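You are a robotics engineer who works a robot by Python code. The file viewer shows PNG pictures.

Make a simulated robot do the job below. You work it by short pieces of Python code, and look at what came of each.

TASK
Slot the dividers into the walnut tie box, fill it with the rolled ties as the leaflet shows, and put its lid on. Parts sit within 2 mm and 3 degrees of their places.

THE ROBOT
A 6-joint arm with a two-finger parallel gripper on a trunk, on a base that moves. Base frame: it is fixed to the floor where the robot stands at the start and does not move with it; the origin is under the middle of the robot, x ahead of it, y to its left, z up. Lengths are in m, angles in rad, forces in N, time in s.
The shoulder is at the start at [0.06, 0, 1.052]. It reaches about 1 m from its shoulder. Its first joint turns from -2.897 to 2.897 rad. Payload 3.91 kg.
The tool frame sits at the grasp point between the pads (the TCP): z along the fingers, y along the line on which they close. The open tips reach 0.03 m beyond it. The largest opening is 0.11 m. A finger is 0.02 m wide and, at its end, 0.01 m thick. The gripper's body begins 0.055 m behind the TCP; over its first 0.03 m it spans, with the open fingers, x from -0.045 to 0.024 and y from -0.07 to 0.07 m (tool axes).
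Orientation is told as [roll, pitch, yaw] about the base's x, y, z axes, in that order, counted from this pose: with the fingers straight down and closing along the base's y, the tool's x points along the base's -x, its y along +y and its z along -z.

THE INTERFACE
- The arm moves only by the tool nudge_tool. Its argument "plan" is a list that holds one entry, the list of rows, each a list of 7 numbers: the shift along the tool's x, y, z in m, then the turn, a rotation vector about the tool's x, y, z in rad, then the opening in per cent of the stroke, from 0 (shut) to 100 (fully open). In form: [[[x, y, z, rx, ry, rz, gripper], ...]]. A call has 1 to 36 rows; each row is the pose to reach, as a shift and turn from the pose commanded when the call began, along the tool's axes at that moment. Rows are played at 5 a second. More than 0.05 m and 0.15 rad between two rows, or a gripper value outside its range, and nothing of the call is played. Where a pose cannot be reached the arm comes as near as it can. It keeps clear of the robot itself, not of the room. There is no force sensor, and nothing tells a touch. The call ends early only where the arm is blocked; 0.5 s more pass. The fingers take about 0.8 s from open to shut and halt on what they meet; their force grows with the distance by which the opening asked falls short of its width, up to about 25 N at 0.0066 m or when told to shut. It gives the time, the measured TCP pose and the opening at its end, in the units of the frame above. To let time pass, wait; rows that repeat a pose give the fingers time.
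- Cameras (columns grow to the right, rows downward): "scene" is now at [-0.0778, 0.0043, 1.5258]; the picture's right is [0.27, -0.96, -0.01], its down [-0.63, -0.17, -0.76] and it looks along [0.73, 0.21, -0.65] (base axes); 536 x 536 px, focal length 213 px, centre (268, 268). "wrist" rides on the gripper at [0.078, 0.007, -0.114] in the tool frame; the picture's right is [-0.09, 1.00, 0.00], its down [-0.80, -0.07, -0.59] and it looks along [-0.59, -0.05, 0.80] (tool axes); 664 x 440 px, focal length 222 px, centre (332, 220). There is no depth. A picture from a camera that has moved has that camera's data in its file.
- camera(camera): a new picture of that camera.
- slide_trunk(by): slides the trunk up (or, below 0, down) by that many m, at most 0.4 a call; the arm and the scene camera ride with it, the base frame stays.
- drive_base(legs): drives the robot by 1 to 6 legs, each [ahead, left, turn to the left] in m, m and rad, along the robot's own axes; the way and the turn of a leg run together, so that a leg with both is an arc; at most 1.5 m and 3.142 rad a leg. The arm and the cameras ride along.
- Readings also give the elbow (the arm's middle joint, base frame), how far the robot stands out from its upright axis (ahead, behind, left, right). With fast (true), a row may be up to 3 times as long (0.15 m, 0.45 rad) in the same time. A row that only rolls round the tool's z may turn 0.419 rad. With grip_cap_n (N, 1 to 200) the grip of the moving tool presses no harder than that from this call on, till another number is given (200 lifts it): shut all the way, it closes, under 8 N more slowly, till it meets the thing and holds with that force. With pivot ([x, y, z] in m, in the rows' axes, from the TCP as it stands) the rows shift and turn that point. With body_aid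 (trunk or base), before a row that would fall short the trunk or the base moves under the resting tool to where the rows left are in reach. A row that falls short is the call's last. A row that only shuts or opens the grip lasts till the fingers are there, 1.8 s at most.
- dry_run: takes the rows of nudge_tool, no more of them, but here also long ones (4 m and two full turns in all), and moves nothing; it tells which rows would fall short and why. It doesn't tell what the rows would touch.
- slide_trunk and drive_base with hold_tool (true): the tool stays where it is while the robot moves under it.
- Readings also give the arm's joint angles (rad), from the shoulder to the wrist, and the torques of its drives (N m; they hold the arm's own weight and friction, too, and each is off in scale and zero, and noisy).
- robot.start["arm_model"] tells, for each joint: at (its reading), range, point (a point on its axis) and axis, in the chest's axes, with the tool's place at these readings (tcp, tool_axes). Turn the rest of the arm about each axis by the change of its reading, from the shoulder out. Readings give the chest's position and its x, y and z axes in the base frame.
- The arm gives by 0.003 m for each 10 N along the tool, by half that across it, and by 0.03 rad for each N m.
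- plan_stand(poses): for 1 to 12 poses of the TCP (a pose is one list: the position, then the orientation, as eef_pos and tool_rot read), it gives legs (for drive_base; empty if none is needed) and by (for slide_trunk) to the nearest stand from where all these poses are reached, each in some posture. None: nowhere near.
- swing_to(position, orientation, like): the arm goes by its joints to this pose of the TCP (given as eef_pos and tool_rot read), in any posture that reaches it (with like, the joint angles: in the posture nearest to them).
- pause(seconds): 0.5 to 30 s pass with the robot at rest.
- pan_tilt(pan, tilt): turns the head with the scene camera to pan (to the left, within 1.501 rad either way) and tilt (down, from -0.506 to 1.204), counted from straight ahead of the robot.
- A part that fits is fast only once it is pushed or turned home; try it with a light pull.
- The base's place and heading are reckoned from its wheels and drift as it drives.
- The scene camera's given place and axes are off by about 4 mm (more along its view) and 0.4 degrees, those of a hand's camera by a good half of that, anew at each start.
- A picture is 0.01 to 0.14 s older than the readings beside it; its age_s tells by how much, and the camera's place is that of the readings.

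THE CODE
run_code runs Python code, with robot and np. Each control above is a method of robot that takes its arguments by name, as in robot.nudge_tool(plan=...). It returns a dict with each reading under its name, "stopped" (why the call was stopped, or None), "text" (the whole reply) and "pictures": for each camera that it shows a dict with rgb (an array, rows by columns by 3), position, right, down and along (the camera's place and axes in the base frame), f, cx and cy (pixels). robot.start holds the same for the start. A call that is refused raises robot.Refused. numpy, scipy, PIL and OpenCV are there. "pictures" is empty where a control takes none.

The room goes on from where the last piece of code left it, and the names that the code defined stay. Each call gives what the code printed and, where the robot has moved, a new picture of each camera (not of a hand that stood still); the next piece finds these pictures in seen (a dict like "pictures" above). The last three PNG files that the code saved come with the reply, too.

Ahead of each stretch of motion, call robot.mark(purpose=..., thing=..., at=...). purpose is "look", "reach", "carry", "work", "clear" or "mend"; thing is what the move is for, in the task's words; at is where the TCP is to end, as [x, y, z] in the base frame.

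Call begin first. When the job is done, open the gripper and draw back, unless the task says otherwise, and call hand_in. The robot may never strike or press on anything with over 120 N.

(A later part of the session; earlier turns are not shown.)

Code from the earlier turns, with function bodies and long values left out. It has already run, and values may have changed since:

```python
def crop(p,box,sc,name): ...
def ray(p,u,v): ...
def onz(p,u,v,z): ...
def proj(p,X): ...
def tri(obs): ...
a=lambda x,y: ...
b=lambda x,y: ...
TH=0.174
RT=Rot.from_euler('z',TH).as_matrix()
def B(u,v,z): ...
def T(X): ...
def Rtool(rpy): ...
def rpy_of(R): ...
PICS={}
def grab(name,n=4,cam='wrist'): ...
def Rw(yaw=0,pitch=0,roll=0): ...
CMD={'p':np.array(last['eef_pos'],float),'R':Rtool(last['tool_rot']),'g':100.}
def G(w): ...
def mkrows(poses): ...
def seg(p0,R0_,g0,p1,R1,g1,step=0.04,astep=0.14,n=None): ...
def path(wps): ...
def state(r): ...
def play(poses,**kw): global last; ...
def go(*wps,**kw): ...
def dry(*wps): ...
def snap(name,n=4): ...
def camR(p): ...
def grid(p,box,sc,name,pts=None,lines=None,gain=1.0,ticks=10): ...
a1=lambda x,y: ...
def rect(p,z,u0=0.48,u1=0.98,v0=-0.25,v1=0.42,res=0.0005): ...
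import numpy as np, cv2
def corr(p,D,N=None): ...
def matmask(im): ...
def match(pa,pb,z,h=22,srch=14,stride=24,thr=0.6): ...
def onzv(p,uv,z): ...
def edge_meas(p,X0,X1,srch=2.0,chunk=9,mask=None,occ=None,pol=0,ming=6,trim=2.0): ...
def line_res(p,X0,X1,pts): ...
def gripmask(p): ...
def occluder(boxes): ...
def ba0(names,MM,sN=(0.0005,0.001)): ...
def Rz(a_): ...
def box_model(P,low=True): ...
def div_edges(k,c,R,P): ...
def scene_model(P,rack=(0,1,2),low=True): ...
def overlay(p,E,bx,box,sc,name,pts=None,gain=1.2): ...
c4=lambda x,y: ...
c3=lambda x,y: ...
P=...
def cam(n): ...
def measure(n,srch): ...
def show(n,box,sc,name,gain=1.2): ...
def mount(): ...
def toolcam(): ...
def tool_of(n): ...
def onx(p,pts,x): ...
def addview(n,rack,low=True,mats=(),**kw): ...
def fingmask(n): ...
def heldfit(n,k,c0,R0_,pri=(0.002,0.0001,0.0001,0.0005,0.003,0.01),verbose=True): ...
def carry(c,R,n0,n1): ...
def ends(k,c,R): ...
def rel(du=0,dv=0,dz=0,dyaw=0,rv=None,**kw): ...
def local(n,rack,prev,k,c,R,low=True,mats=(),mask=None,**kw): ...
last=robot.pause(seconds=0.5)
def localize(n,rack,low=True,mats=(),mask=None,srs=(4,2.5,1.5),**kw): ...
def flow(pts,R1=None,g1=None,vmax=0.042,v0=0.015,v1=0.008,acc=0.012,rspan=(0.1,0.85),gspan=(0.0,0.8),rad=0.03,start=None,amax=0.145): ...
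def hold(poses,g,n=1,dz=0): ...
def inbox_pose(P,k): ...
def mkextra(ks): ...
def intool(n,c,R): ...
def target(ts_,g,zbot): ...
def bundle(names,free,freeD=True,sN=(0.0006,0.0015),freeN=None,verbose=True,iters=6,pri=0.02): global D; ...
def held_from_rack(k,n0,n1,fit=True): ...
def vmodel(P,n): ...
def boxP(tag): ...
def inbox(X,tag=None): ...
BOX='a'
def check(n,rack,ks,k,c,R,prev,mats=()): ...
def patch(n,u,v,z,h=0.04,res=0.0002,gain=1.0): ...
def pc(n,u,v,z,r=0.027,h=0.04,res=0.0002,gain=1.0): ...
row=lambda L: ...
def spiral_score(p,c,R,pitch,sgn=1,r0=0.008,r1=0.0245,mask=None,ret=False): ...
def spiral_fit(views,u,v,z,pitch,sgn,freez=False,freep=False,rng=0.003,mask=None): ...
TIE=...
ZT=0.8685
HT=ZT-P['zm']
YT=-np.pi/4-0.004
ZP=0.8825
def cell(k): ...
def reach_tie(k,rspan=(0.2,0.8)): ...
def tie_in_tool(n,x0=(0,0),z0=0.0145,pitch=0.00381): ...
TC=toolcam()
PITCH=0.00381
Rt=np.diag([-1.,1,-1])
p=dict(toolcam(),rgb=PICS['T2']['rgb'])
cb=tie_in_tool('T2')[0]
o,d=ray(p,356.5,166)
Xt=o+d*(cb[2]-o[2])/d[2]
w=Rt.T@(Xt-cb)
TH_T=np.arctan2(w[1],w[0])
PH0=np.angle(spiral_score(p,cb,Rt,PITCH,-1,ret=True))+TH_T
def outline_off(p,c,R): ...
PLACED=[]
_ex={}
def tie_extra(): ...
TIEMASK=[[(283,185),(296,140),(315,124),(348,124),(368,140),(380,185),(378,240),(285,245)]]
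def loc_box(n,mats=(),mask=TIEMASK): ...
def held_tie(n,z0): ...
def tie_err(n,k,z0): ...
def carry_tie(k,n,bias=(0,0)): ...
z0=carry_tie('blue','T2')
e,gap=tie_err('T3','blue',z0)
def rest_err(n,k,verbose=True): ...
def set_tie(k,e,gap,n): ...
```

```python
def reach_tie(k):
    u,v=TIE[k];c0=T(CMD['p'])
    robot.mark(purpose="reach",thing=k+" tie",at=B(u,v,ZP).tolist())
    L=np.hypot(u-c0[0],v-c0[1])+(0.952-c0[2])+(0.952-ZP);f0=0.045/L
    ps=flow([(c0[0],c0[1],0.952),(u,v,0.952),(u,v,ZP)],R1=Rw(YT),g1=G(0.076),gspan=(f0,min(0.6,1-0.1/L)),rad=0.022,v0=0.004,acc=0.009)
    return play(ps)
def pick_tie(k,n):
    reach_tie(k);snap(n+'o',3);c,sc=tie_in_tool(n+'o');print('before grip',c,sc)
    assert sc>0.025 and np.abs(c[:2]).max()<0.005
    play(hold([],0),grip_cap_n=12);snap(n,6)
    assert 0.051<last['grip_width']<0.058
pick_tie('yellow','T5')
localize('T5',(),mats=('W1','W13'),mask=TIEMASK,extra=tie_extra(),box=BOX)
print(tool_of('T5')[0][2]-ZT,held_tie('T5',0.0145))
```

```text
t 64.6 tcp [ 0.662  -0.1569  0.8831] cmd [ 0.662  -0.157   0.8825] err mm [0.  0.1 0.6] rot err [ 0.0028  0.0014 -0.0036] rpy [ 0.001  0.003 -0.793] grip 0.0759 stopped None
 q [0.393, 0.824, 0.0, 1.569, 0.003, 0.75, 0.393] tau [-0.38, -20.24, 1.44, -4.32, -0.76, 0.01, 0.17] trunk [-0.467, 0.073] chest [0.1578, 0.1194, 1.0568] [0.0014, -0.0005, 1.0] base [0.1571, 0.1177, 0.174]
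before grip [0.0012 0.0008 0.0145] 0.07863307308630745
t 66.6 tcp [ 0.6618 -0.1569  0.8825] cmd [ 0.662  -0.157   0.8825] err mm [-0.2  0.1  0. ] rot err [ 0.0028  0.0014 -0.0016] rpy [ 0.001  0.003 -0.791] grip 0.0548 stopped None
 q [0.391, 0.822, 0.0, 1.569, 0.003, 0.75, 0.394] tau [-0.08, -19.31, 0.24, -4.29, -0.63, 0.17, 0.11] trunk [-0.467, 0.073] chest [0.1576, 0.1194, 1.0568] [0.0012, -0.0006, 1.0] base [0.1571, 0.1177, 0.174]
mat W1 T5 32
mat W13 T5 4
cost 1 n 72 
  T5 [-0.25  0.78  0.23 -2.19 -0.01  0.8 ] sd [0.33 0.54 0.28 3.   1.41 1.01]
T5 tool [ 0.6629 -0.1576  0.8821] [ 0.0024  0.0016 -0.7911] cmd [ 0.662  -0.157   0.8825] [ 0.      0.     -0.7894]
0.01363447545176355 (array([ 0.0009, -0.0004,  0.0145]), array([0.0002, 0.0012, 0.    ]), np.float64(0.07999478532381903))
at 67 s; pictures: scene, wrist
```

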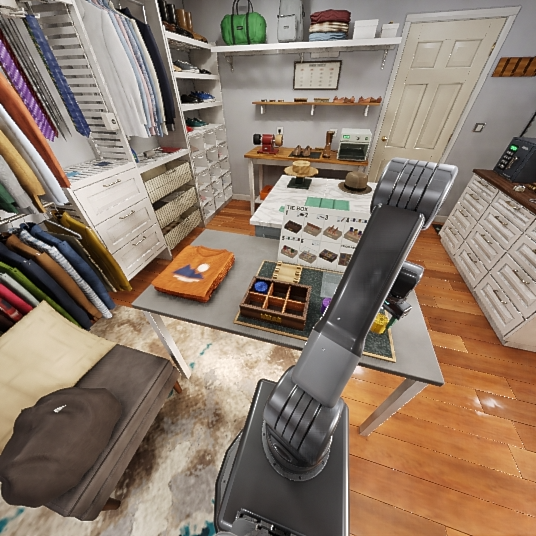

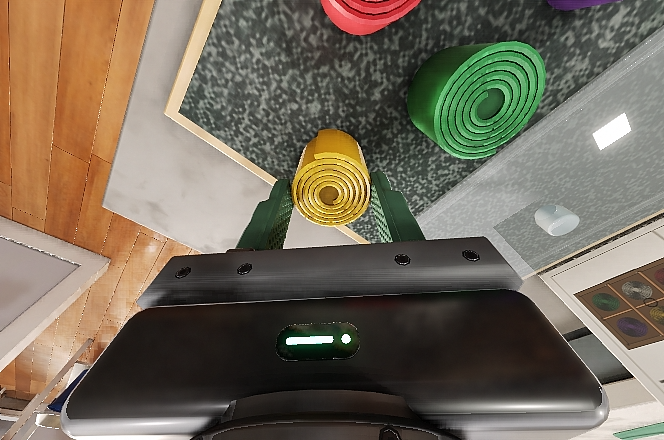

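```python
z0=carry_tie('yellow','T5',bias=(-0.0002,-0.0005))
snap('T6',6);loc_box('T6')
e,gap=tie_err('T6','yellow',z0);rest_err('T6','blue')
grid(PICS['T5'],(560,250,664,360),9,'a.png')
```

```text
z0 0.01363447545176355 [ 0.0014 -0.0004  0.0136] [0.0004 0.0011 0.    ] 0.07967294913132508
t 71.1 tcp [0.6976 0.2401 0.896 ] cmd [0.6981 0.2401 0.8936] err mm [-0.5  0.   2.4] rot err [ 0.0028  0.0042 -0.0016] rpy [-0.001  0.005 -0.791] grip 0.0548 stopped None
 q [-0.445, 0.789, 0.0, 1.59, 0.003, 0.763, 1.23] tau [0.11, -20.89, 0.72, -5.19, -0.69, 0.12, 0.02] trunk [-0.467, 0.073] chest [0.1565, 0.1207, 1.0563] [0.0011, 0.0009, 1.0] base [0.1572, 0.1177, 0.174]
cost 38 n 308 
  T6 [-0.39  0.16  1.63  1.38 -3.21 -1.81] sd [0.1  0.13 0.06 0.9  0.46 0.43]
T6 tool [0.6984 0.2404 0.8935] [-0.0038  0.005  -0.79  ] cmd [0.6981 0.2401 0.8936] [ 0.      0.     -0.7894]
yellow score 0.081 in tool [ 1.5  -0.48 13.63] spiral err [-0.58 -0.68] mid err [-0.3  -0.14] gap 3.43 tilt [-0.0062  0.0008]
T6 blue score 0.064 spiral err [-0.1   0.92] outline err [1.02 1.36] mid [0.46 1.14]
at 71 s; pictures: scene, wrist, a.png
```

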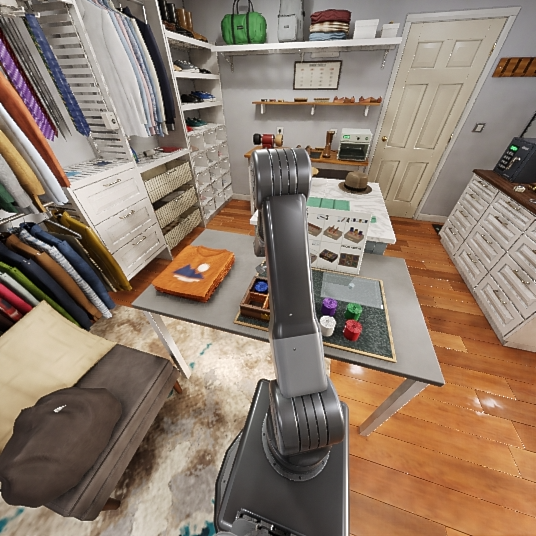

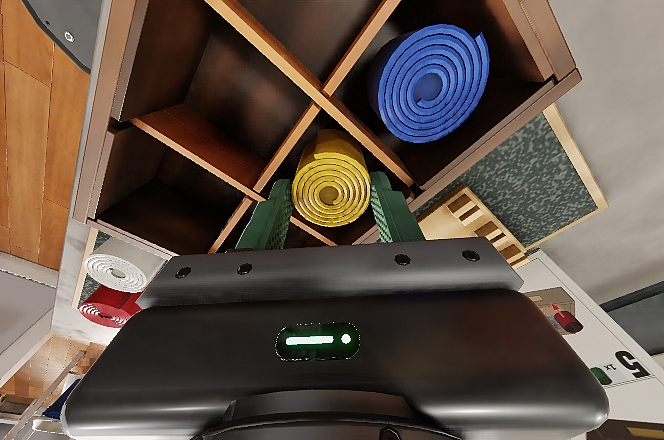

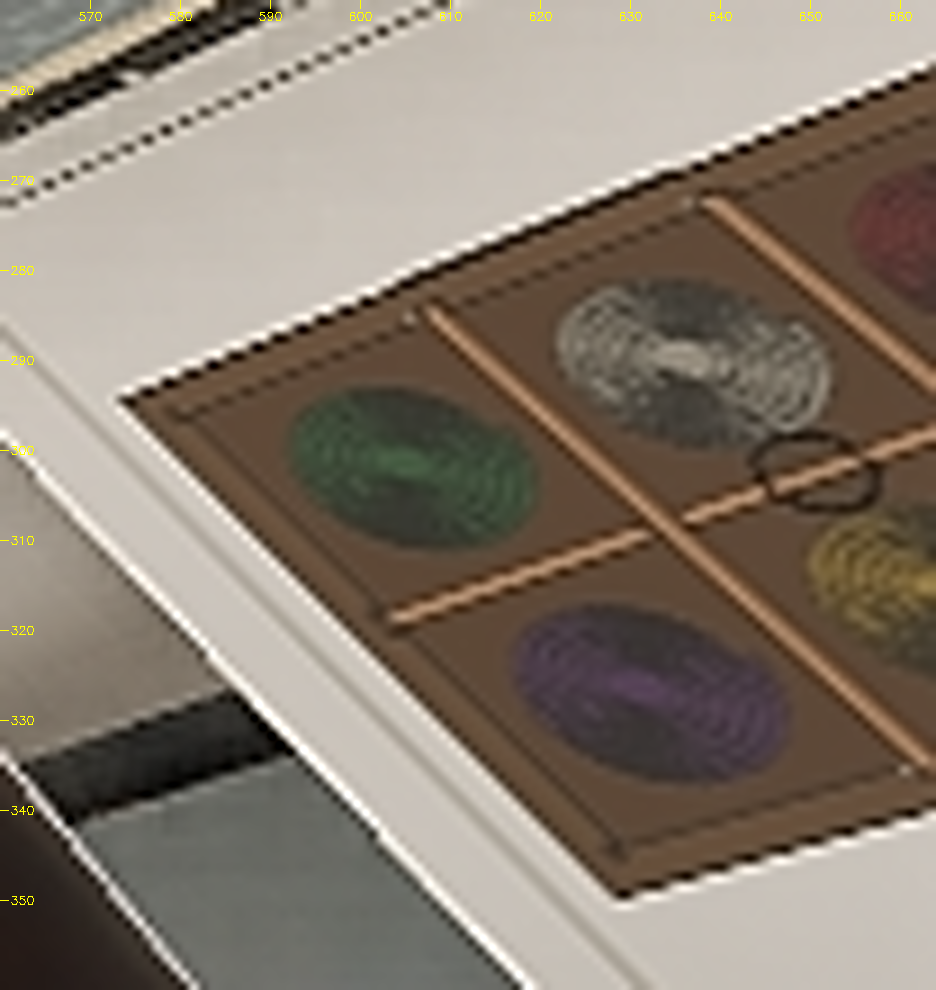

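```python
e2=set_tie('yellow',e*0.5,gap,'T7');rest_err('T7','blue')
assert np.hypot(*e2)<0.0013
pick_tie('purple','T8')
localize('T8',(),mats=('W1','W13','T5'),mask=TIEMASK,extra=tie_extra(),box=BOX)
print(tool_of('T8')[0][2]-ZT,held_tie('T8',0.0145))
```

```text
t 71.8 tcp [0.6984 0.2402 0.8911] cmd [0.6983 0.2401 0.8895] err mm [0.1 0.1 1.6] rot err [ 0.0028  0.0042 -0.0016] rpy [-0.001  0.005 -0.791] grip 0.0548 stopped None
 q [-0.445, 0.796, 0.0, 1.59, 0.003, 0.754, 1.23] tau [0.37, -20.07, 0.6, -4.43, -0.6, -0.06, 0.03] trunk [-0.467, 0.073] chest [0.1565, 0.1208, 1.0563] [0.001, 0.001, 1.0] base [0.1572, 0.1177, 0.174]
t 72.8 tcp [0.6986 0.2415 0.8904] cmd [0.6983 0.2401 0.8895] err mm [0.3 1.4 0.9] rot err [-0.0007  0.005  -0.0006] rpy [-0.004  0.003 -0.79 ] grip 0.06 stopped None
 q [-0.445, 0.798, 0.0, 1.59, 0.003, 0.754, 1.23] tau [-0.54, -20.18, 0.68, -5.27, -0.72, -0.02, 0.09] trunk [-0.467, 0.073] chest [0.1565, 0.1208, 1.0563] [0.0011, 0.0009, 1.0] base [0.1571, 0.1177, 0.174]
cost 46 n 306 
  T7 [-0.13 -0.11  0.87  1.61 -3.58 -0.05] sd [0.1  0.13 0.06 0.9  0.44 0.41]
T7 tool [0.6984 0.2407 0.889 ] [-0.0047  0.0058 -0.7908] cmd [0.6983 0.2401 0.8895] [ 0.      0.     -0.7894]
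T7 yellow score 0.079 spiral err [-0.41 -0.56] outline err [-0.1  0.6] mid [-0.25  0.02]
T7 blue score 0.066 spiral err [-0.13  0.99] outline err [1.01 1.35] mid [0.44 1.17]
t 75.9 tcp [0.6911 0.0303 0.883 ] cmd [0.692  0.0306 0.8825] err mm [-0.9 -0.3  0.5] rot err [-0.0007  0.0021 -0.0006] rpy [-0.002  0.001 -0.79 ] grip 0.076 stopped None
 q [-0.01, 0.777, 0.0, 1.677, 0.002, 0.689, 0.796] tau [0.0, -19.01, 0.52, -3.84, -0.61, -0.03, 0.03] trunk [-0.467, 0.073] chest [0.1568, 0.1197, 1.0574] [0.0013, 0.0002, 1.0] base [0.1571, 0.1177, 0.174]
before grip [0.0003 0.0012 0.0145] 0.10842645585050431
t 77.7 tcp [0.6914 0.03   0.8834] cmd [0.692  0.0306 0.8825] err mm [-0.6 -0.6  0.9] rot err [ 0.0021  0.0007 -0.0016] rpy [ 0.001  0.002 -0.791] grip 0.0551 stopped None
 q [-0.009, 0.775, 0.0, 1.674, 0.005, 0.691, 0.792] tau [-0.29, -20.02, 0.83, -4.24, -0.73, 0.13, 0.11] trunk [-0.467, 0.073] chest [0.1568, 0.1197, 1.0574] [0.0013, 0.0001, 1.0] base [0.1572, 0.1177, 0.174]
mat W1 T8 22
mat W13 T8 9
mat T5 T8 9
cost 12 n 185 
  T8 [-0.38 -0.18  1.61 -1.11 -1.9  -1.5 ] sd [0.15 0.16 0.08 0.93 0.59 0.47]
T8 tool [0.6921 0.0291 0.8824] [-0.      0.0047 -0.7906] cmd [0.692  0.0306 0.8825] [ 0.      0.     -0.7894]
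0.013926358250509807 (array([-0.0001, -0.0005,  0.0145]), array([0.001 , 0.0006, 0.    ]), np.float64(0.10279407312016754))
at 78 s; pictures: scene, wrist
```

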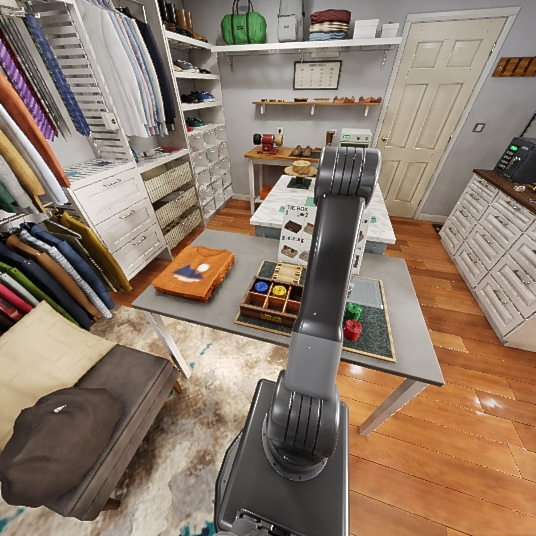

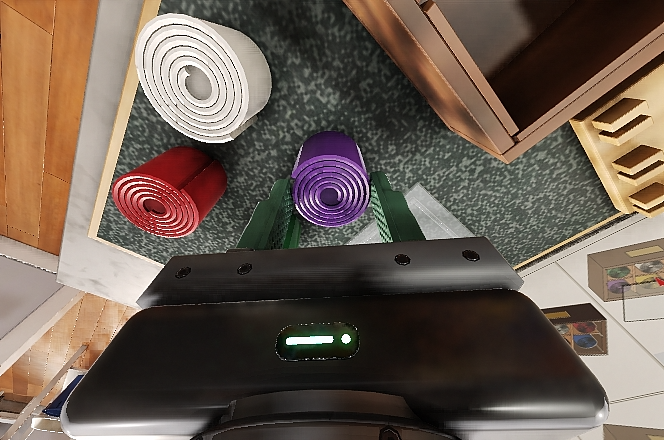

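```python
z0=carry_tie('purple','T8',bias=(0,-0.0002))
snap('T9',6);loc_box('T9',mats=('W3','T8'))
e,gap=tie_err('T9','purple',z0);rest_err('T9','yellow')
```

```text
z0 0.013926358250509807 [ 0.0003 -0.0004  0.0139] [0.0011 0.0005 0.    ] 0.10266851068432038
t 80.2 tcp [0.6983 0.1631 0.8959] cmd [0.6977 0.1619 0.8939] err mm [0.5 1.1 2. ] rot err [ 0.0007  0.0021 -0.0016] rpy [-0.001  0.002 -0.791] grip 0.0551 stopped None
 q [-0.293, 0.763, 0.0, 1.648, 0.005, 0.731, 1.079] tau [-0.32, -20.37, 0.96, -4.23, -0.69, -0.04, 0.14] trunk [-0.467, 0.073] chest [0.1561, 0.121, 1.0575] [0.0013, 0.0007, 1.0] base [0.1572, 0.1177, 0.174]
mat W3 T9 8
mat T8 T9 5
cost 64 n 301 
  T9 [-0.    0.2   0.36 -2.23 -0.98 -0.64] sd [0.05 0.08 0.04 0.46 0.2  0.21]
T9 tool [0.6982 0.163  0.8948] [-0.0012  0.0032 -0.7906] cmd [0.6977 0.1619 0.8939] [ 0.      0.     -0.7894]
purple score 0.091 in tool [ 0.64 -0.3  13.93] spiral err [0.4 0.7] mid err [0.09 1.21] gap 4.39 tilt [-0.0031  0.0015]
T9 yellow score 0.034 spiral err [-0.42 -0.35] outline err [-0.19  0.83] mid [-0.3   0.24]
at 80 s; pictures: scene, wrist
```

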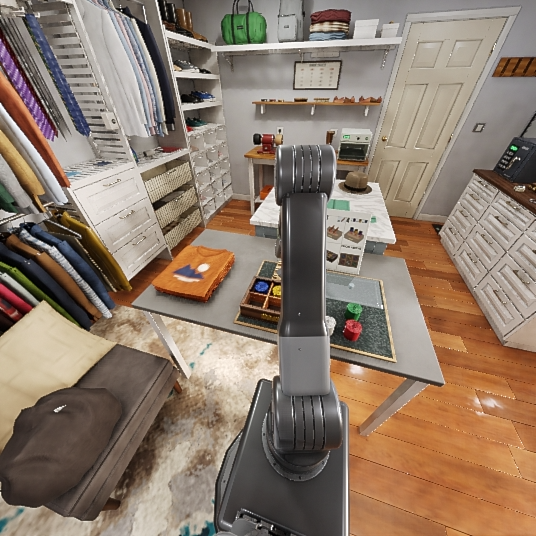

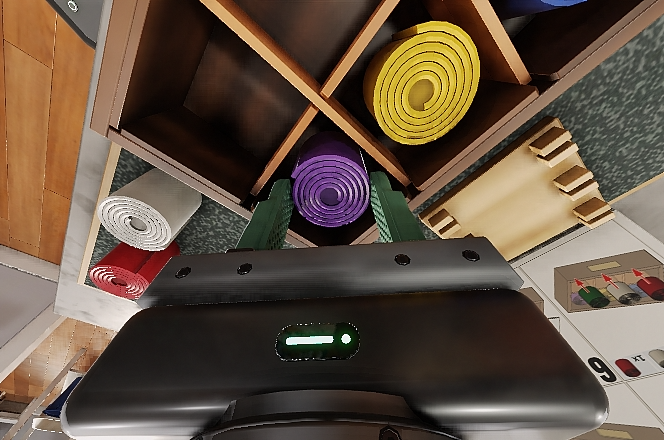

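```python
e2=set_tie('purple',np.array([0.0003,0.0011]),gap,'T10');rest_err('T10','yellow')
assert np.hypot(*e2)<0.0013
pick_tie('green','T11')
localize('T11',(),mats=('W1','T8','T5'),mask=TIEMASK,extra=tie_extra(),box=BOX)
print(tool_of('T11')[0][2]-ZT,held_tie('T11',0.0145))
```

```text
t 81.0 tcp [0.6972 0.162  0.8928] cmd [0.6974 0.1608 0.8888] err mm [-0.3  1.1  4. ] rot err [ 0.0014 -0.     -0.0016] rpy [ 0.001  0.001 -0.791] grip 0.0551 stopped None
 q [-0.29, 0.77, 0.0, 1.653, 0.003, 0.717, 1.075] tau [-0.8, -17.26, 0.86, -3.85, -0.36, 0.0, 0.0] trunk [-0.467, 0.073] chest [0.1556, 0.1209, 1.0576] [0.0009, 0.0006, 1.0] base [0.1572, 0.1177, 0.174]
t 82.5 tcp [0.6966 0.161  0.8891] cmd [0.6974 0.1608 0.8888] err mm [-0.8  0.2  0.3] rot err [ 0.      0.0014 -0.0016] rpy [-0.001  0.001 -0.791] grip 0.0596 stopped None
 q [-0.29, 0.771, 0.0, 1.653, 0.002, 0.717, 1.077] tau [-0.45, -19.5, 0.48, -4.64, -0.72, 0.11, 0.12] trunk [-0.467, 0.073] chest [0.1559, 0.121, 1.0575] [0.0012, 0.0007, 1.0] base [0.1572, 0.1177, 0.174]
cost 27 n 274 
  T10 [ 1.58 -0.85 -0.64  0.5  -2.35 -1.56] sd [0.12 0.14 0.09 1.13 0.54 0.44]
T10 tool [0.6979 0.1617 0.889 ] [-0.0052  0.0029 -0.7885] cmd [0.6974 0.1608 0.8888] [ 0.      0.     -0.7894]
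T10 purple score 0.087 spiral err [-0.17 -0.63] outline err [-0.97  0.27] mid [-0.57 -0.18]
T10 yellow score 0.032 spiral err [-0.31 -0.4 ] outline err [-0.09  0.78] mid [-0.2   0.19]
t 85.5 tcp [ 0.691  -0.0634  0.8825] cmd [ 0.6918 -0.0615  0.8825] err mm [-0.8 -1.9  0. ] rot err [0.0007 0.0007 0.0004] rpy [ 0.     0.001 -0.789] grip 0.0757 stopped None
 q [0.187, 0.805, 0.0, 1.609, 0.0, 0.73, 0.602] tau [0.04, -20.99, 0.91, -3.91, -0.68, -0.04, 0.09] trunk [-0.467, 0.073] chest [0.1558, 0.1193, 1.0575] [0.0014, -0.0002, 1.0] base [0.1572, 0.1177, 0.174]
before grip [0.0007 0.0009 0.0145] 0.10396584457922896
t 87.4 tcp [ 0.6911 -0.0635  0.8829] cmd [ 0.6918 -0.0615  0.8825] err mm [-0.7 -2.   0.4] rot err [ 0.0064 -0.0007  0.0024] rpy [ 0.005  0.004 -0.787] grip 0.0549 stopped None
 q [0.188, 0.805, 0.0, 1.607, 0.009, 0.73, 0.592] tau [-0.38, -20.19, 0.53, -3.34, -0.46, 0.17, 0.12] trunk [-0.467, 0.073] chest [0.1557, 0.1193, 1.0575] [0.0013, -0.0002, 1.0] base [0.1572, 0.1177, 0.174]
mat W1 T11 34
mat T8 T11 50
mat T5 T11 22
cost 10 n 213 
  T11 [ 0.36  0.17  1.5  -0.3  -2.1  -1.97] sd [0.08 0.17 0.06 0.89 0.23 0.15]
T11 tool [ 0.6922 -0.0631  0.8824] [ 0.0013  0.0051 -0.7897] cmd [ 0.6918 -0.0615  0.8825] [ 0.      0.     -0.7894]
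0.013891360102455619 (array([ 0.0008, -0.0004,  0.0145]), array([-0.0005, -0.0011,  0.    ]), np.float64(0.09799725345853583))
at 87 s; pictures: scene, wrist
```

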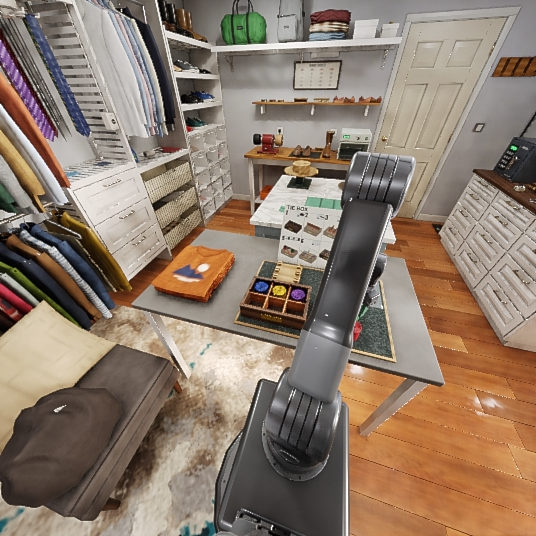

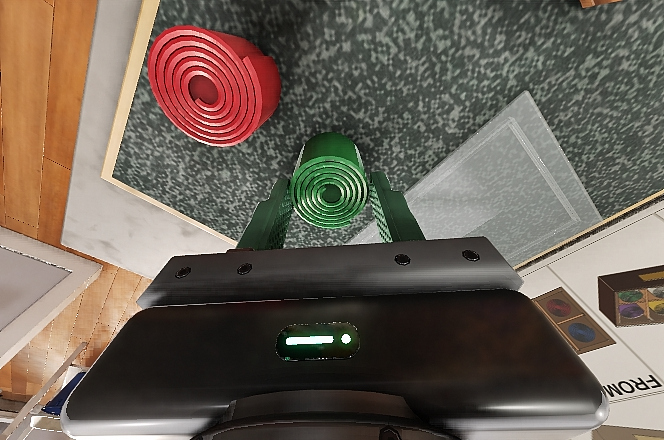

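```python
def outline_off(p,c,R): return np.zeros(3)
z0=carry_tie('green','T11',bias=(-0.0003,-0.0005))
snap('T12',6);loc_box('T12')
e,gap=tie_err('T12','green',z0);rest_err('T12','purple');rest_err('T12','yellow')
show('T12',(0,0,664,300),2.2,'a.png',gain=1.5)
```

```text
z0 0.013891360102455619 [ 0.0011 -0.0004  0.0139] [0. 0. 0.] 0.09766978983974493
t 90.5 tcp [0.6192 0.1618 0.8975] cmd [0.6186 0.1619 0.8939] err mm [ 0.5 -0.1  3.6] rot err [ 0.0035 -0.0007  0.0004] rpy [ 0.003  0.002 -0.789] grip 0.0545 stopped None
 q [-0.351, 0.656, 0.0, 1.885, 0.003, 0.599, 1.134] tau [-0.87, -10.54, 0.88, -2.51, -0.48, 0.01, 0.12] trunk [-0.467, 0.073] chest [0.1571, 0.1214, 1.0566] [0.001, 0.0007, 1.0] base [0.1572, 0.1177, 0.174]
cost 39 n 239 
  T12 [ 0.71 -1.59  2.46 -1.5  -5.   -2.54] sd [0.15 0.19 0.13 1.16 0.88 0.52]
T12 tool [0.6186 0.1628 0.8941] [-0.0014 -0.0002 -0.7906] cmd [0.6186 0.1619 0.8939] [ 0.      0.     -0.7894]
green score 0.090 in tool [ 1.49 -0.2  13.89] spiral err [-0.44  0.78] mid err [-0.44  0.78] gap 3.74 tilt [-0.0009 -0.0011]
T12 purple score 0.011 spiral err [-1.1   2.82] outline err [-1.1   2.82] mid [-1.1   2.82]
T12 yellow score 0.064 spiral err [-0.54 -0.4 ] outline err [-0.54 -0.4 ] mid [-0.54 -0.4 ]
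at 90 s; pictures: scene, wrist, a.png
```

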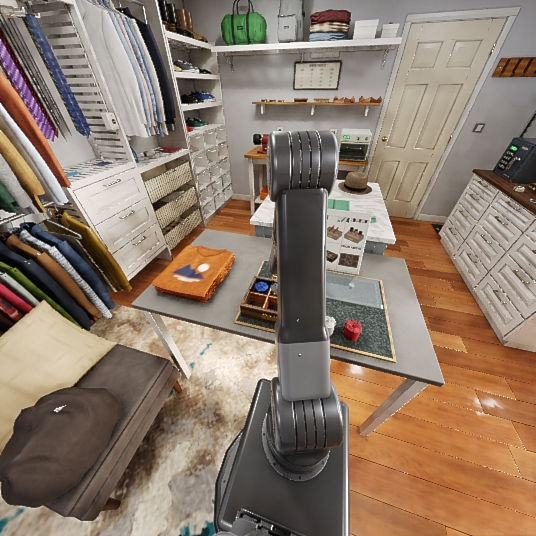

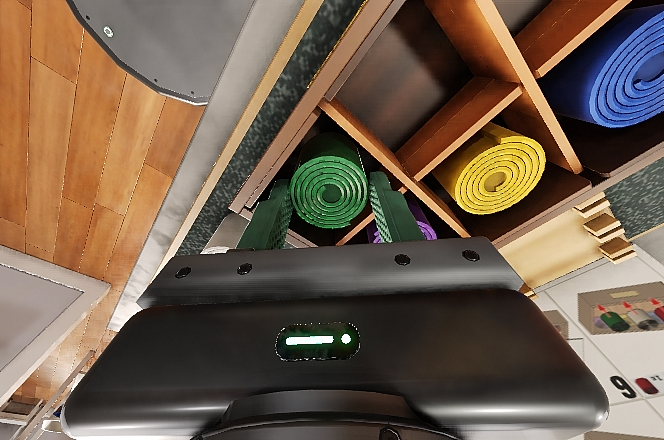

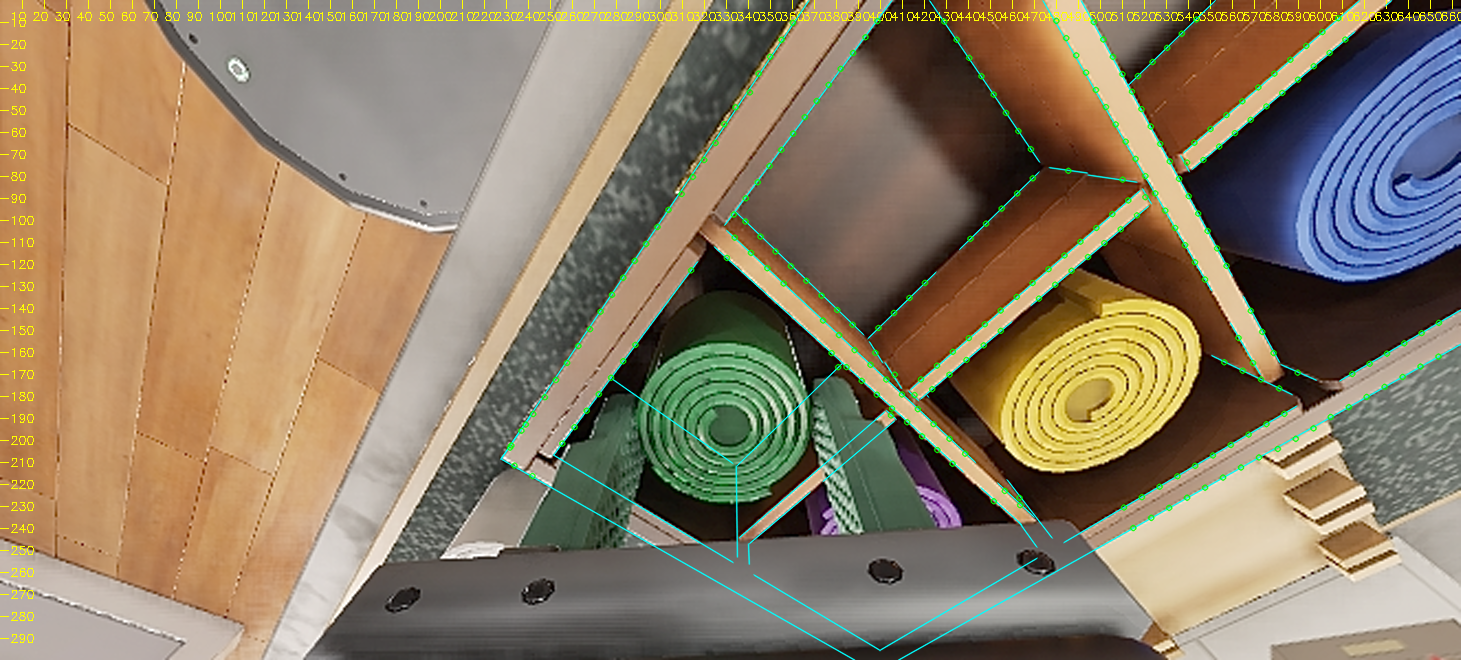

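```python
e2=set_tie('green',e,gap,'T13');rest_err('T13','yellow')
```

```text
t 91.9 tcp [0.6201 0.1614 0.8909] cmd [0.6191 0.1611 0.8894] err mm [1.  0.3 1.5] rot err [ 0.0035 -0.0007  0.0004] rpy [ 0.003  0.002 -0.789] grip 0.0545 stopped None
 q [-0.347, 0.67, 0.0, 1.887, 0.005, 0.583, 1.131] tau [-0.17, -16.71, 0.96, -2.41, -0.52, 0.01, 0.23] trunk [-0.467, 0.073] chest [0.1569, 0.1213, 1.0567] [0.0008, 0.0006, 1.0] base [0.1572, 0.1177, 0.174]
t 92.6 tcp [0.6183 0.161  0.8907] cmd [0.6191 0.1611 0.8894] err mm [-0.8 -0.1  1.3] rot err [0.005  0.0007 0.0004] rpy [ 0.003  0.004 -0.789] grip 0.0596 stopped None
 q [-0.347, 0.674, 0.0, 1.887, 0.005, 0.579, 1.131] tau [-0.16, -15.98, 1.01, -3.25, -0.67, -0.02, 0.13] trunk [-0.467, 0.073] chest [0.157, 0.1213, 1.0565] [0.0009, 0.0006, 1.0] base [0.1572, 0.1177, 0.174]
cost 57 n 234 
  T13 [-0.64 -0.18  0.91 -4.06  2.03  0.28] sd [0.15 0.19 0.13 1.16 0.89 0.55]
T13 tool [0.6187 0.1619 0.8885] [ 0.0028  0.0004 -0.7877] cmd [0.6191 0.1611 0.8894] [ 0.      0.     -0.7894]
T13 green score 0.088 spiral err [-0.17 -0.75] outline err [-0.17 -0.75] mid [-0.17 -0.75]
T13 yellow score 0.061 spiral err [-0.96 -0.93] outline err [-0.96 -0.93] mid [-0.96 -0.93]
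at 93 s; pictures: scene, wrist
```

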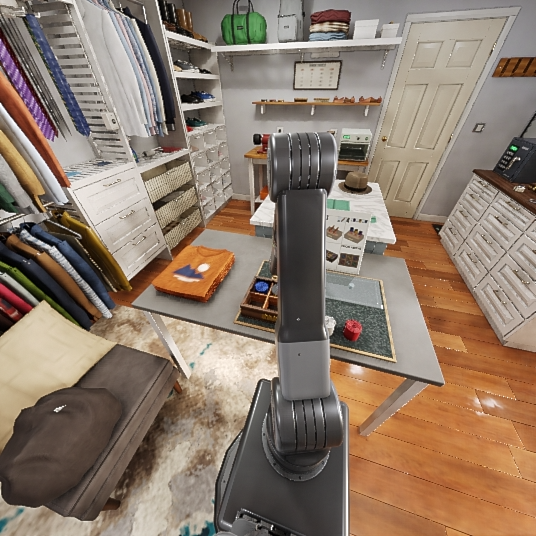

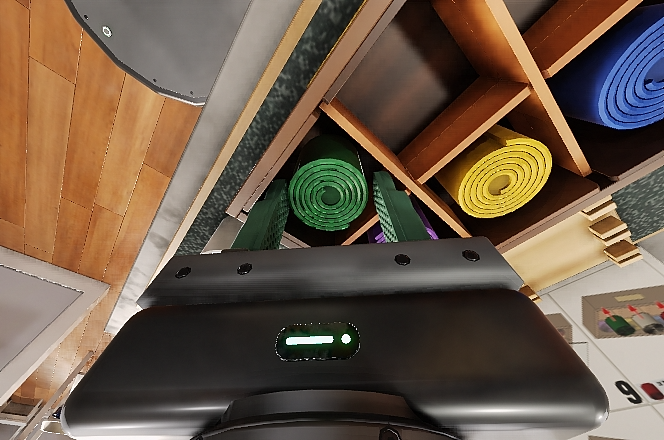

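```python
pick_tie('white','T14')
localize('T14',(),mats=('W1','T8','T11'),mask=TIEMASK,extra=tie_extra(),box=BOX)
z0=carry_tie('white','T14',bias=(0,-0.0006))
snap('T15',6);loc_box('T15')
e,gap=tie_err('T15','white',z0);rest_err('T15','blue')
show('T15',(0,0,664,300),2.2,'a.png',gain=1.5)
```

```text
t 95.4 tcp [0.5988 0.0354 0.8821] cmd [0.5983 0.0355 0.8825] err mm [ 0.5 -0.1 -0.4] rot err [0.005  0.0007 0.0024] rpy [ 0.003  0.004 -0.787] grip 0.0757 stopped None
 q [-0.024, 0.67, 0.0, 1.955, 0.007, 0.517, 0.805] tau [-0.35, -8.78, 0.42, -1.61, -0.38, -0.02, 0.06] trunk [-0.467, 0.073] chest [0.1571, 0.1198, 1.0572] [0.0011, 0.0001, 1.0] base [0.1572, 0.1177, 0.174]
before grip [-0.0024  0.0005  0.0145] 0.05681890728850825
t 97.3 tcp [0.5972 0.0357 0.8836] cmd [0.5983 0.0355 0.8825] err mm [-1.1  0.2  1.1] rot err [0.0057 0.0014 0.0024] rpy [ 0.003  0.005 -0.787] grip 0.055 stopped None
 q [-0.024, 0.667, 0.0, 1.955, 0.009, 0.522, 0.805] tau [0.34, -16.02, 0.61, -2.37, -0.41, -0.01, 0.04] trunk [-0.467, 0.073] chest [0.1568, 0.1198, 1.0572] [0.0009, 0.0001, 1.0] base [0.1572, 0.1177, 0.174]
mat W1 T14 9
mat T8 T14 49
mat T11 T14 30
cost 100 n 320 
  T14 [ 0.7  -0.77 -1.   -4.73 -6.64 -1.26] sd [0.06 0.08 0.08 0.39 0.23 0.24]
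T14 tool [0.5978 0.0351 0.8829] [-0.0048  0.0026 -0.7914] cmd [0.5983 0.0355 0.8825] [ 0.      0.     -0.7894]
z0 0.014386057403386276 [ 0.0001 -0.0002  0.0144] [0. 0. 0.] 0.06009330251935253
t 100.3 tcp [0.6185 0.2419 0.895 ] cmd [0.6184 0.2416 0.8944] err mm [0.1 0.3 0.6] rot err [0.     0.0014 0.0014] rpy [-0.001  0.001 -0.788] grip 0.055 stopped None
 q [-0.532, 0.689, 0.0, 1.82, 0.002, 0.634, 1.318] tau [0.08, -17.94, 0.62, -3.7, -0.57, 0.09, 0.05] trunk [-0.467, 0.073] chest [0.1553, 0.1217, 1.0572] [0.0008, 0.0009, 1.0] base [0.1571, 0.1177, 0.174]
cost 41 n 203 
  T15 [ 1.53  1.44 -0.07  2.02 -2.71 -6.28] sd [0.17 0.23 0.14 1.41 0.96 0.68]
T15 tool [0.6182 0.2423 0.8946] [-0.0065  0.0048 -0.7866] cmd [0.6184 0.2416 0.8944] [ 0.      0.     -0.7894]
white score 0.065 in tool [ 0.23 -0.36 14.39] spiral err [-0.68  0.04] mid err [-0.68  0.04] gap 3.73 tilt [-0.008  -0.0012]
T15 blue score 0.098 spiral err [-0.37  0.84] outline err [-0.37  0.84] mid [-0.37  0.84]
at 100 s; pictures: scene, wrist, a.png
```

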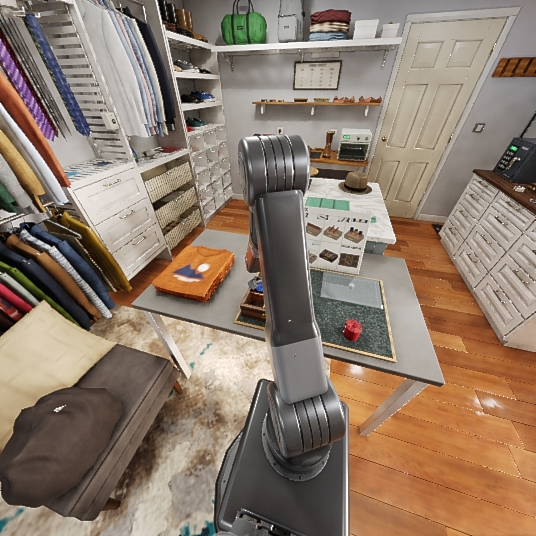

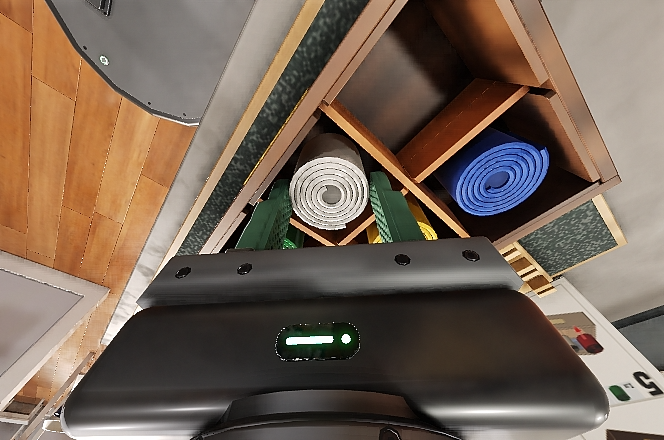

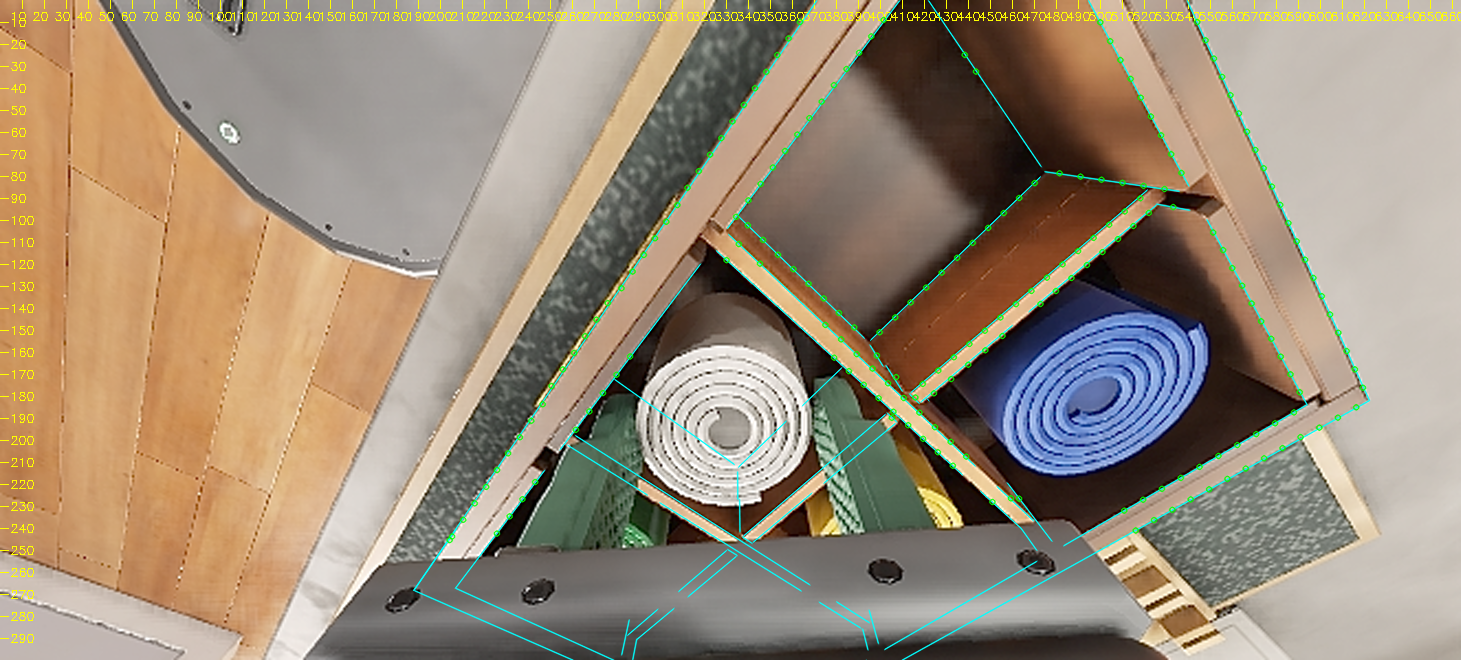

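```python
e2=set_tie('white',e*0.7,gap,'T16');rest_err('T16','blue')
assert np.hypot(*e2)<0.0013
pick_tie('red','T17')
localize('T17',(),mats=('W1','T8','T11','T5'),mask=TIEMASK,extra=tie_extra(),box=BOX)
print(tool_of('T17')[0][2]-ZT,held_tie('T17',0.0145))
```

```text
t 101.0 tcp [0.619  0.242  0.8911] cmd [0.6189 0.2415 0.8899] err mm [0.2 0.4 1.2] rot err [0.     0.0014 0.0014] rpy [-0.001  0.001 -0.788] grip 0.055 stopped None
 q [-0.532, 0.7, 0.0, 1.819, 0.002, 0.625, 1.319] tau [-0.3, -16.75, 0.79, -3.52, -0.66, -0.02, 0.19] trunk [-0.467, 0.073] chest [0.1553, 0.1217, 1.0572] [0.0008, 0.0009, 1.0] base [0.1572, 0.1177, 0.174]
t 101.8 tcp [0.6181 0.2414 0.8907] cmd [0.6189 0.2415 0.8899] err mm [-0.7 -0.1  0.8] rot err [ 0.      0.0014 -0.0006] rpy [-0.001  0.001 -0.79 ] grip 0.0602 stopped None
 q [-0.531, 0.7, 0.0, 1.819, 0.002, 0.623, 1.316] tau [-0.24, -17.21, 0.71, -3.83, -0.64, 0.16, 0.14] trunk [-0.467, 0.073] chest [0.1553, 0.1218, 1.0572] [0.0008, 0.0009, 1.0] base [0.1572, 0.1177, 0.174]
cost 45 n 204 
  T16 [-0.91 -0.28 -0.03  5.16 -2.77 -7.  ] sd [0.16 0.22 0.13 1.38 0.96 0.68]
T16 tool [0.619  0.2416 0.8901] [-0.0063  0.0058 -0.7855] cmd [0.6189 0.2415 0.8899] [ 0.      0.     -0.7894]
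T16 white score 0.061 spiral err [0.41 0.61] outline err [0.41 0.61] mid [0.41 0.61]
T16 blue score 0.095 spiral err [-0.37  0.79] outline err [-0.37  0.79] mid [-0.37  0.79]
t 106.1 tcp [ 0.603  -0.0565  0.8851] cmd [ 0.603  -0.057   0.8825] err mm [0.  0.5 2.6] rot err [ 0.0057  0.0014 -0.0016] rpy [ 0.003  0.005 -0.791] grip 0.0761 stopped None
 q [0.216, 0.695, 0.0, 1.868, 0.009, 0.583, 0.562] tau [0.32, -17.16, 0.69, -3.57, -0.71, -0.38, 0.06] trunk [-0.467, 0.073] chest [0.1564, 0.1188, 1.0552] [0.0013, -0.0002, 1.0] base [0.1571, 0.1177, 0.174]
before grip [ 0.0015 -0.0008  0.0145] 0.10535162678755382
t 109.0 tcp [ 0.6028 -0.0566  0.8854] cmd [ 0.603  -0.057   0.8825] err mm [-0.2  0.4  2.9] rot err [ 0.0057 -0.      0.0034] rpy [ 0.004  0.004 -0.786] grip 0.0545 stopped None
 q [0.216, 0.695, 0.0, 1.869, 0.005, 0.576, 0.564] tau [-0.75, -14.2, 1.06, -2.25, -0.43, -0.22, 0.11] trunk [-0.467, 0.073] chest [0.1559, 0.1189, 1.0555] [0.0008, -0.0002, 1.0] base [0.1572, 0.1177, 0.174]
mat W1 T17 25
mat T8 T17 50
mat T11 T17 73
mat T5 T17 2
cost 35 n 318 
  T17 [-0.36  0.79  0.57  0.13 -1.29 -1.28] sd [0.05 0.1  0.08 0.49 0.22 0.15]
T17 tool [ 0.6034 -0.0574  0.8846] [ 0.0023  0.0039 -0.7879] cmd [ 0.603  -0.057   0.8825] [ 0.      0.     -0.7894]
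0.016092314444015376 (array([ 0.0004, -0.0003,  0.0145]), array([0., 0., 0.]), np.float64(0.10282622787261676))
at 109 s; pictures: scene, wrist
```

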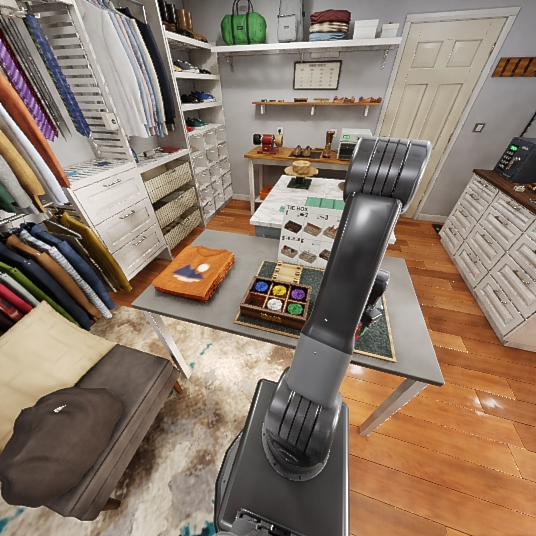

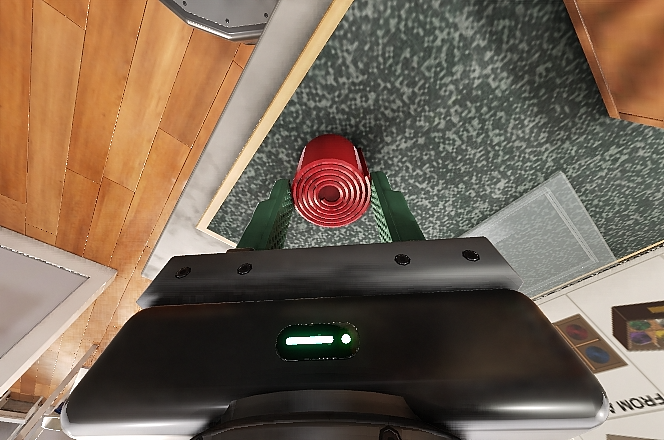

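```python
z0=carry_tie('red','T17',bias=(0,-0.0006))
snap('T18',6);loc_box('T18')
e,gap=tie_err('T18','red',z0)
show('T18',(150,0,560,300),3,'a.png',gain=1.5)
```

```text
z0 0.016092314444015376 [-0.0006 -0.0004  0.0161] [0. 0. 0.] 0.10390430868303993
t 112.7 tcp [0.6176 0.324  0.8932] cmd [0.6184 0.3214 0.8961] err mm [-0.7  2.6 -2.9] rot err [ 0.0049 -0.0007  0.0034] rpy [ 0.004  0.003 -0.786] grip 0.0545 stopped None
 q [-0.689, 0.738, 0.0, 1.714, 0.002, 0.684, 1.473] tau [0.48, -18.04, 0.76, -3.48, -0.57, 0.15, 0.1] trunk [-0.467, 0.073] chest [0.1561, 0.1218, 1.0571] [0.0006, 0.0011, 1.0] base [0.1571, 0.1177, 0.174]
cost 23 n 104 
  T18 [-0.62 -1.85 -0.79 -2.79 -1.3  -1.46] sd [0.24 0.34 0.49 1.82 1.43 1.13]
T18 tool [0.618  0.3241 0.893 ] [ 0.0017 -0.0006 -0.7862] cmd [0.6184 0.3214 0.8961] [ 0.      0.     -0.7894]
red score 0.115 in tool [-0.43 -0.55 16.09] spiral err [-0.46  2.17] mid err [-0.46  2.17] gap 0.4 tilt [0.0016 0.0008]
at 113 s; pictures: scene, wrist, a.png
```

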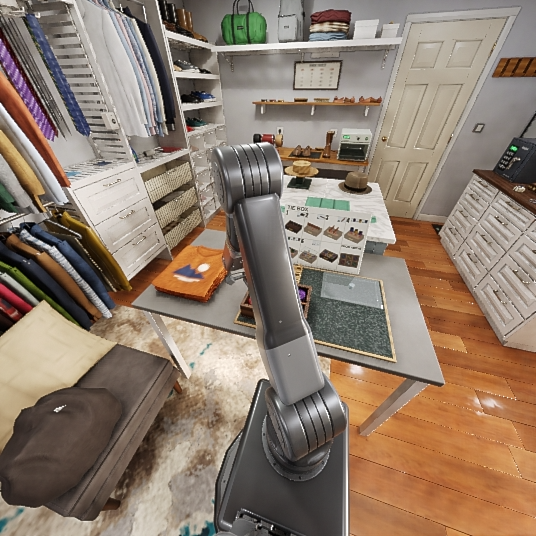

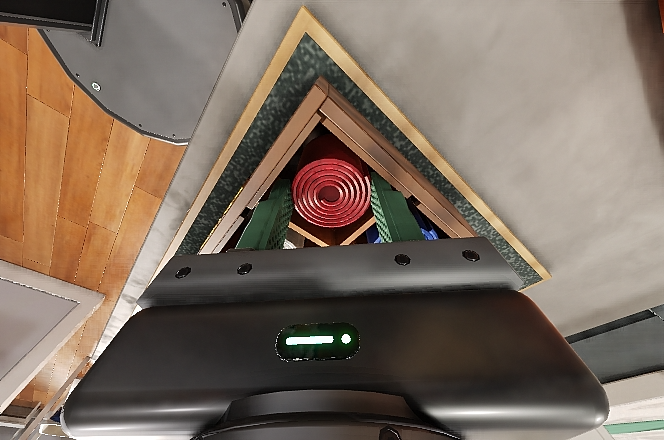

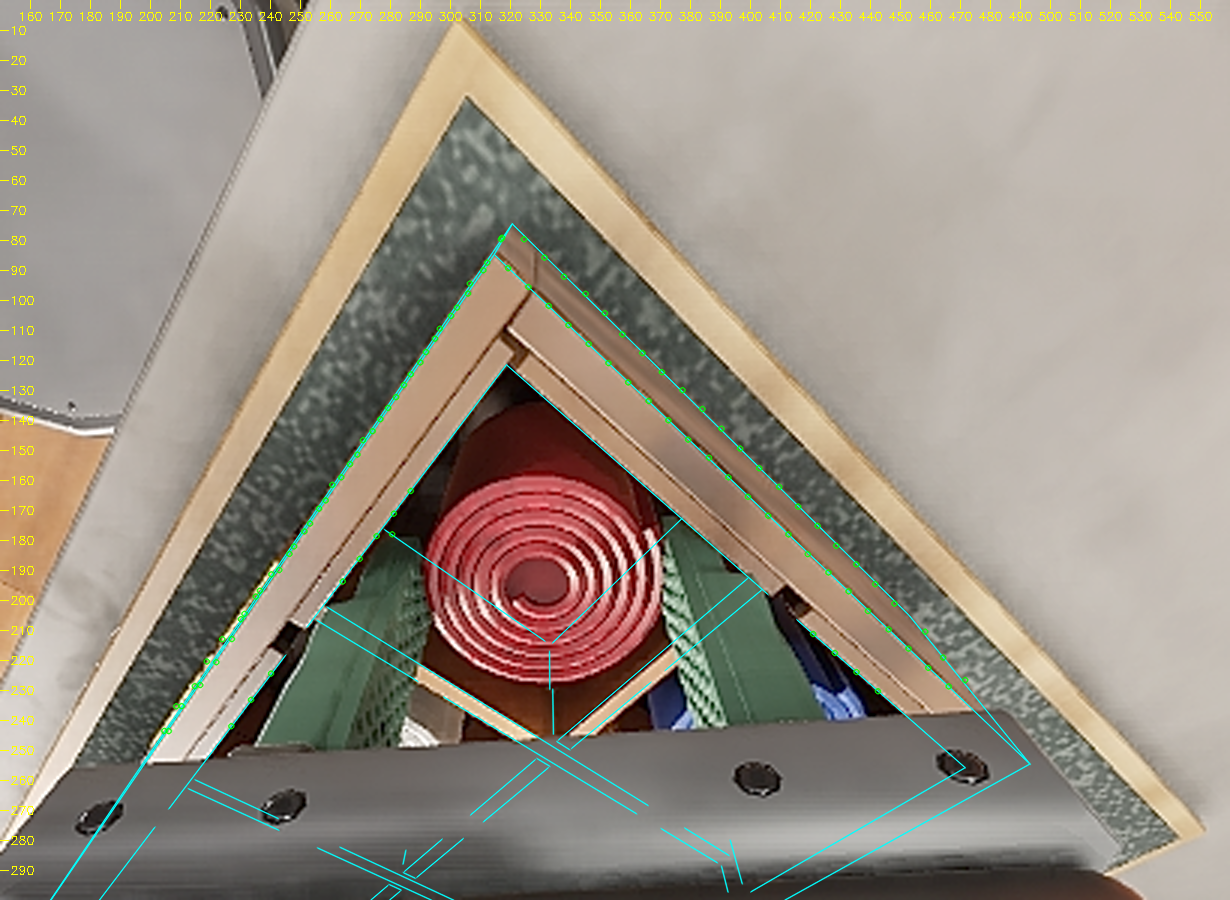

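```python
last=robot.pause(seconds=0.5);state(last)
snap('T19',6);localize('T19',(),mask=[[(284,185),(298,142),(316,128),(346,128),(366,145),(378,185),(372,215),(345,232),(315,232),(288,215)]],extra=mkextra((0,1,2)),box=BOX,skip=('bo_a','fl_a','fl_b','db','dv','ds','gv_a','gv_b'))
e,gap=tie_err('T19','red',z0)
show('T19',(150,0,560,300),3,'a.png',gain=1.5)
```

```text
t 113.2 tcp [0.6176 0.324  0.8932] cmd [0.6184 0.3214 0.8961] err mm [-0.7  2.6 -2.9] rot err [ 0.0049 -0.0007  0.0034] rpy [ 0.004  0.003 -0.786] grip 0.0545 stopped None
 q [-0.689, 0.738, 0.0, 1.714, 0.002, 0.684, 1.473] tau [0.07, -18.28, 0.71, -3.42, -0.62, 0.12, 0.12] trunk [-0.467, 0.073] chest [0.1561, 0.1218, 1.057] [0.0006, 0.0012, 1.0] base [0.1571, 0.1177, 0.174]
cost 21 n 96 
  T19 [  0.62  -0.69  -0.24   6.46 -10.3   -6.48] sd [0.36 0.45 0.16 2.65 2.23 1.43]
T19 tool [0.6181 0.3239 0.8925] [-0.008   0.0094 -0.7875] cmd [0.6184 0.3214 0.8961] [ 0.      0.     -0.7894]
red score 0.115 in tool [-0.43 -0.55 16.09] spiral err [-0.97  1.98] mid err [-0.97  1.98] gap -0.04 tilt [-0.0123  0.0011]
at 113 s; pictures: scene, wrist, a.png
```

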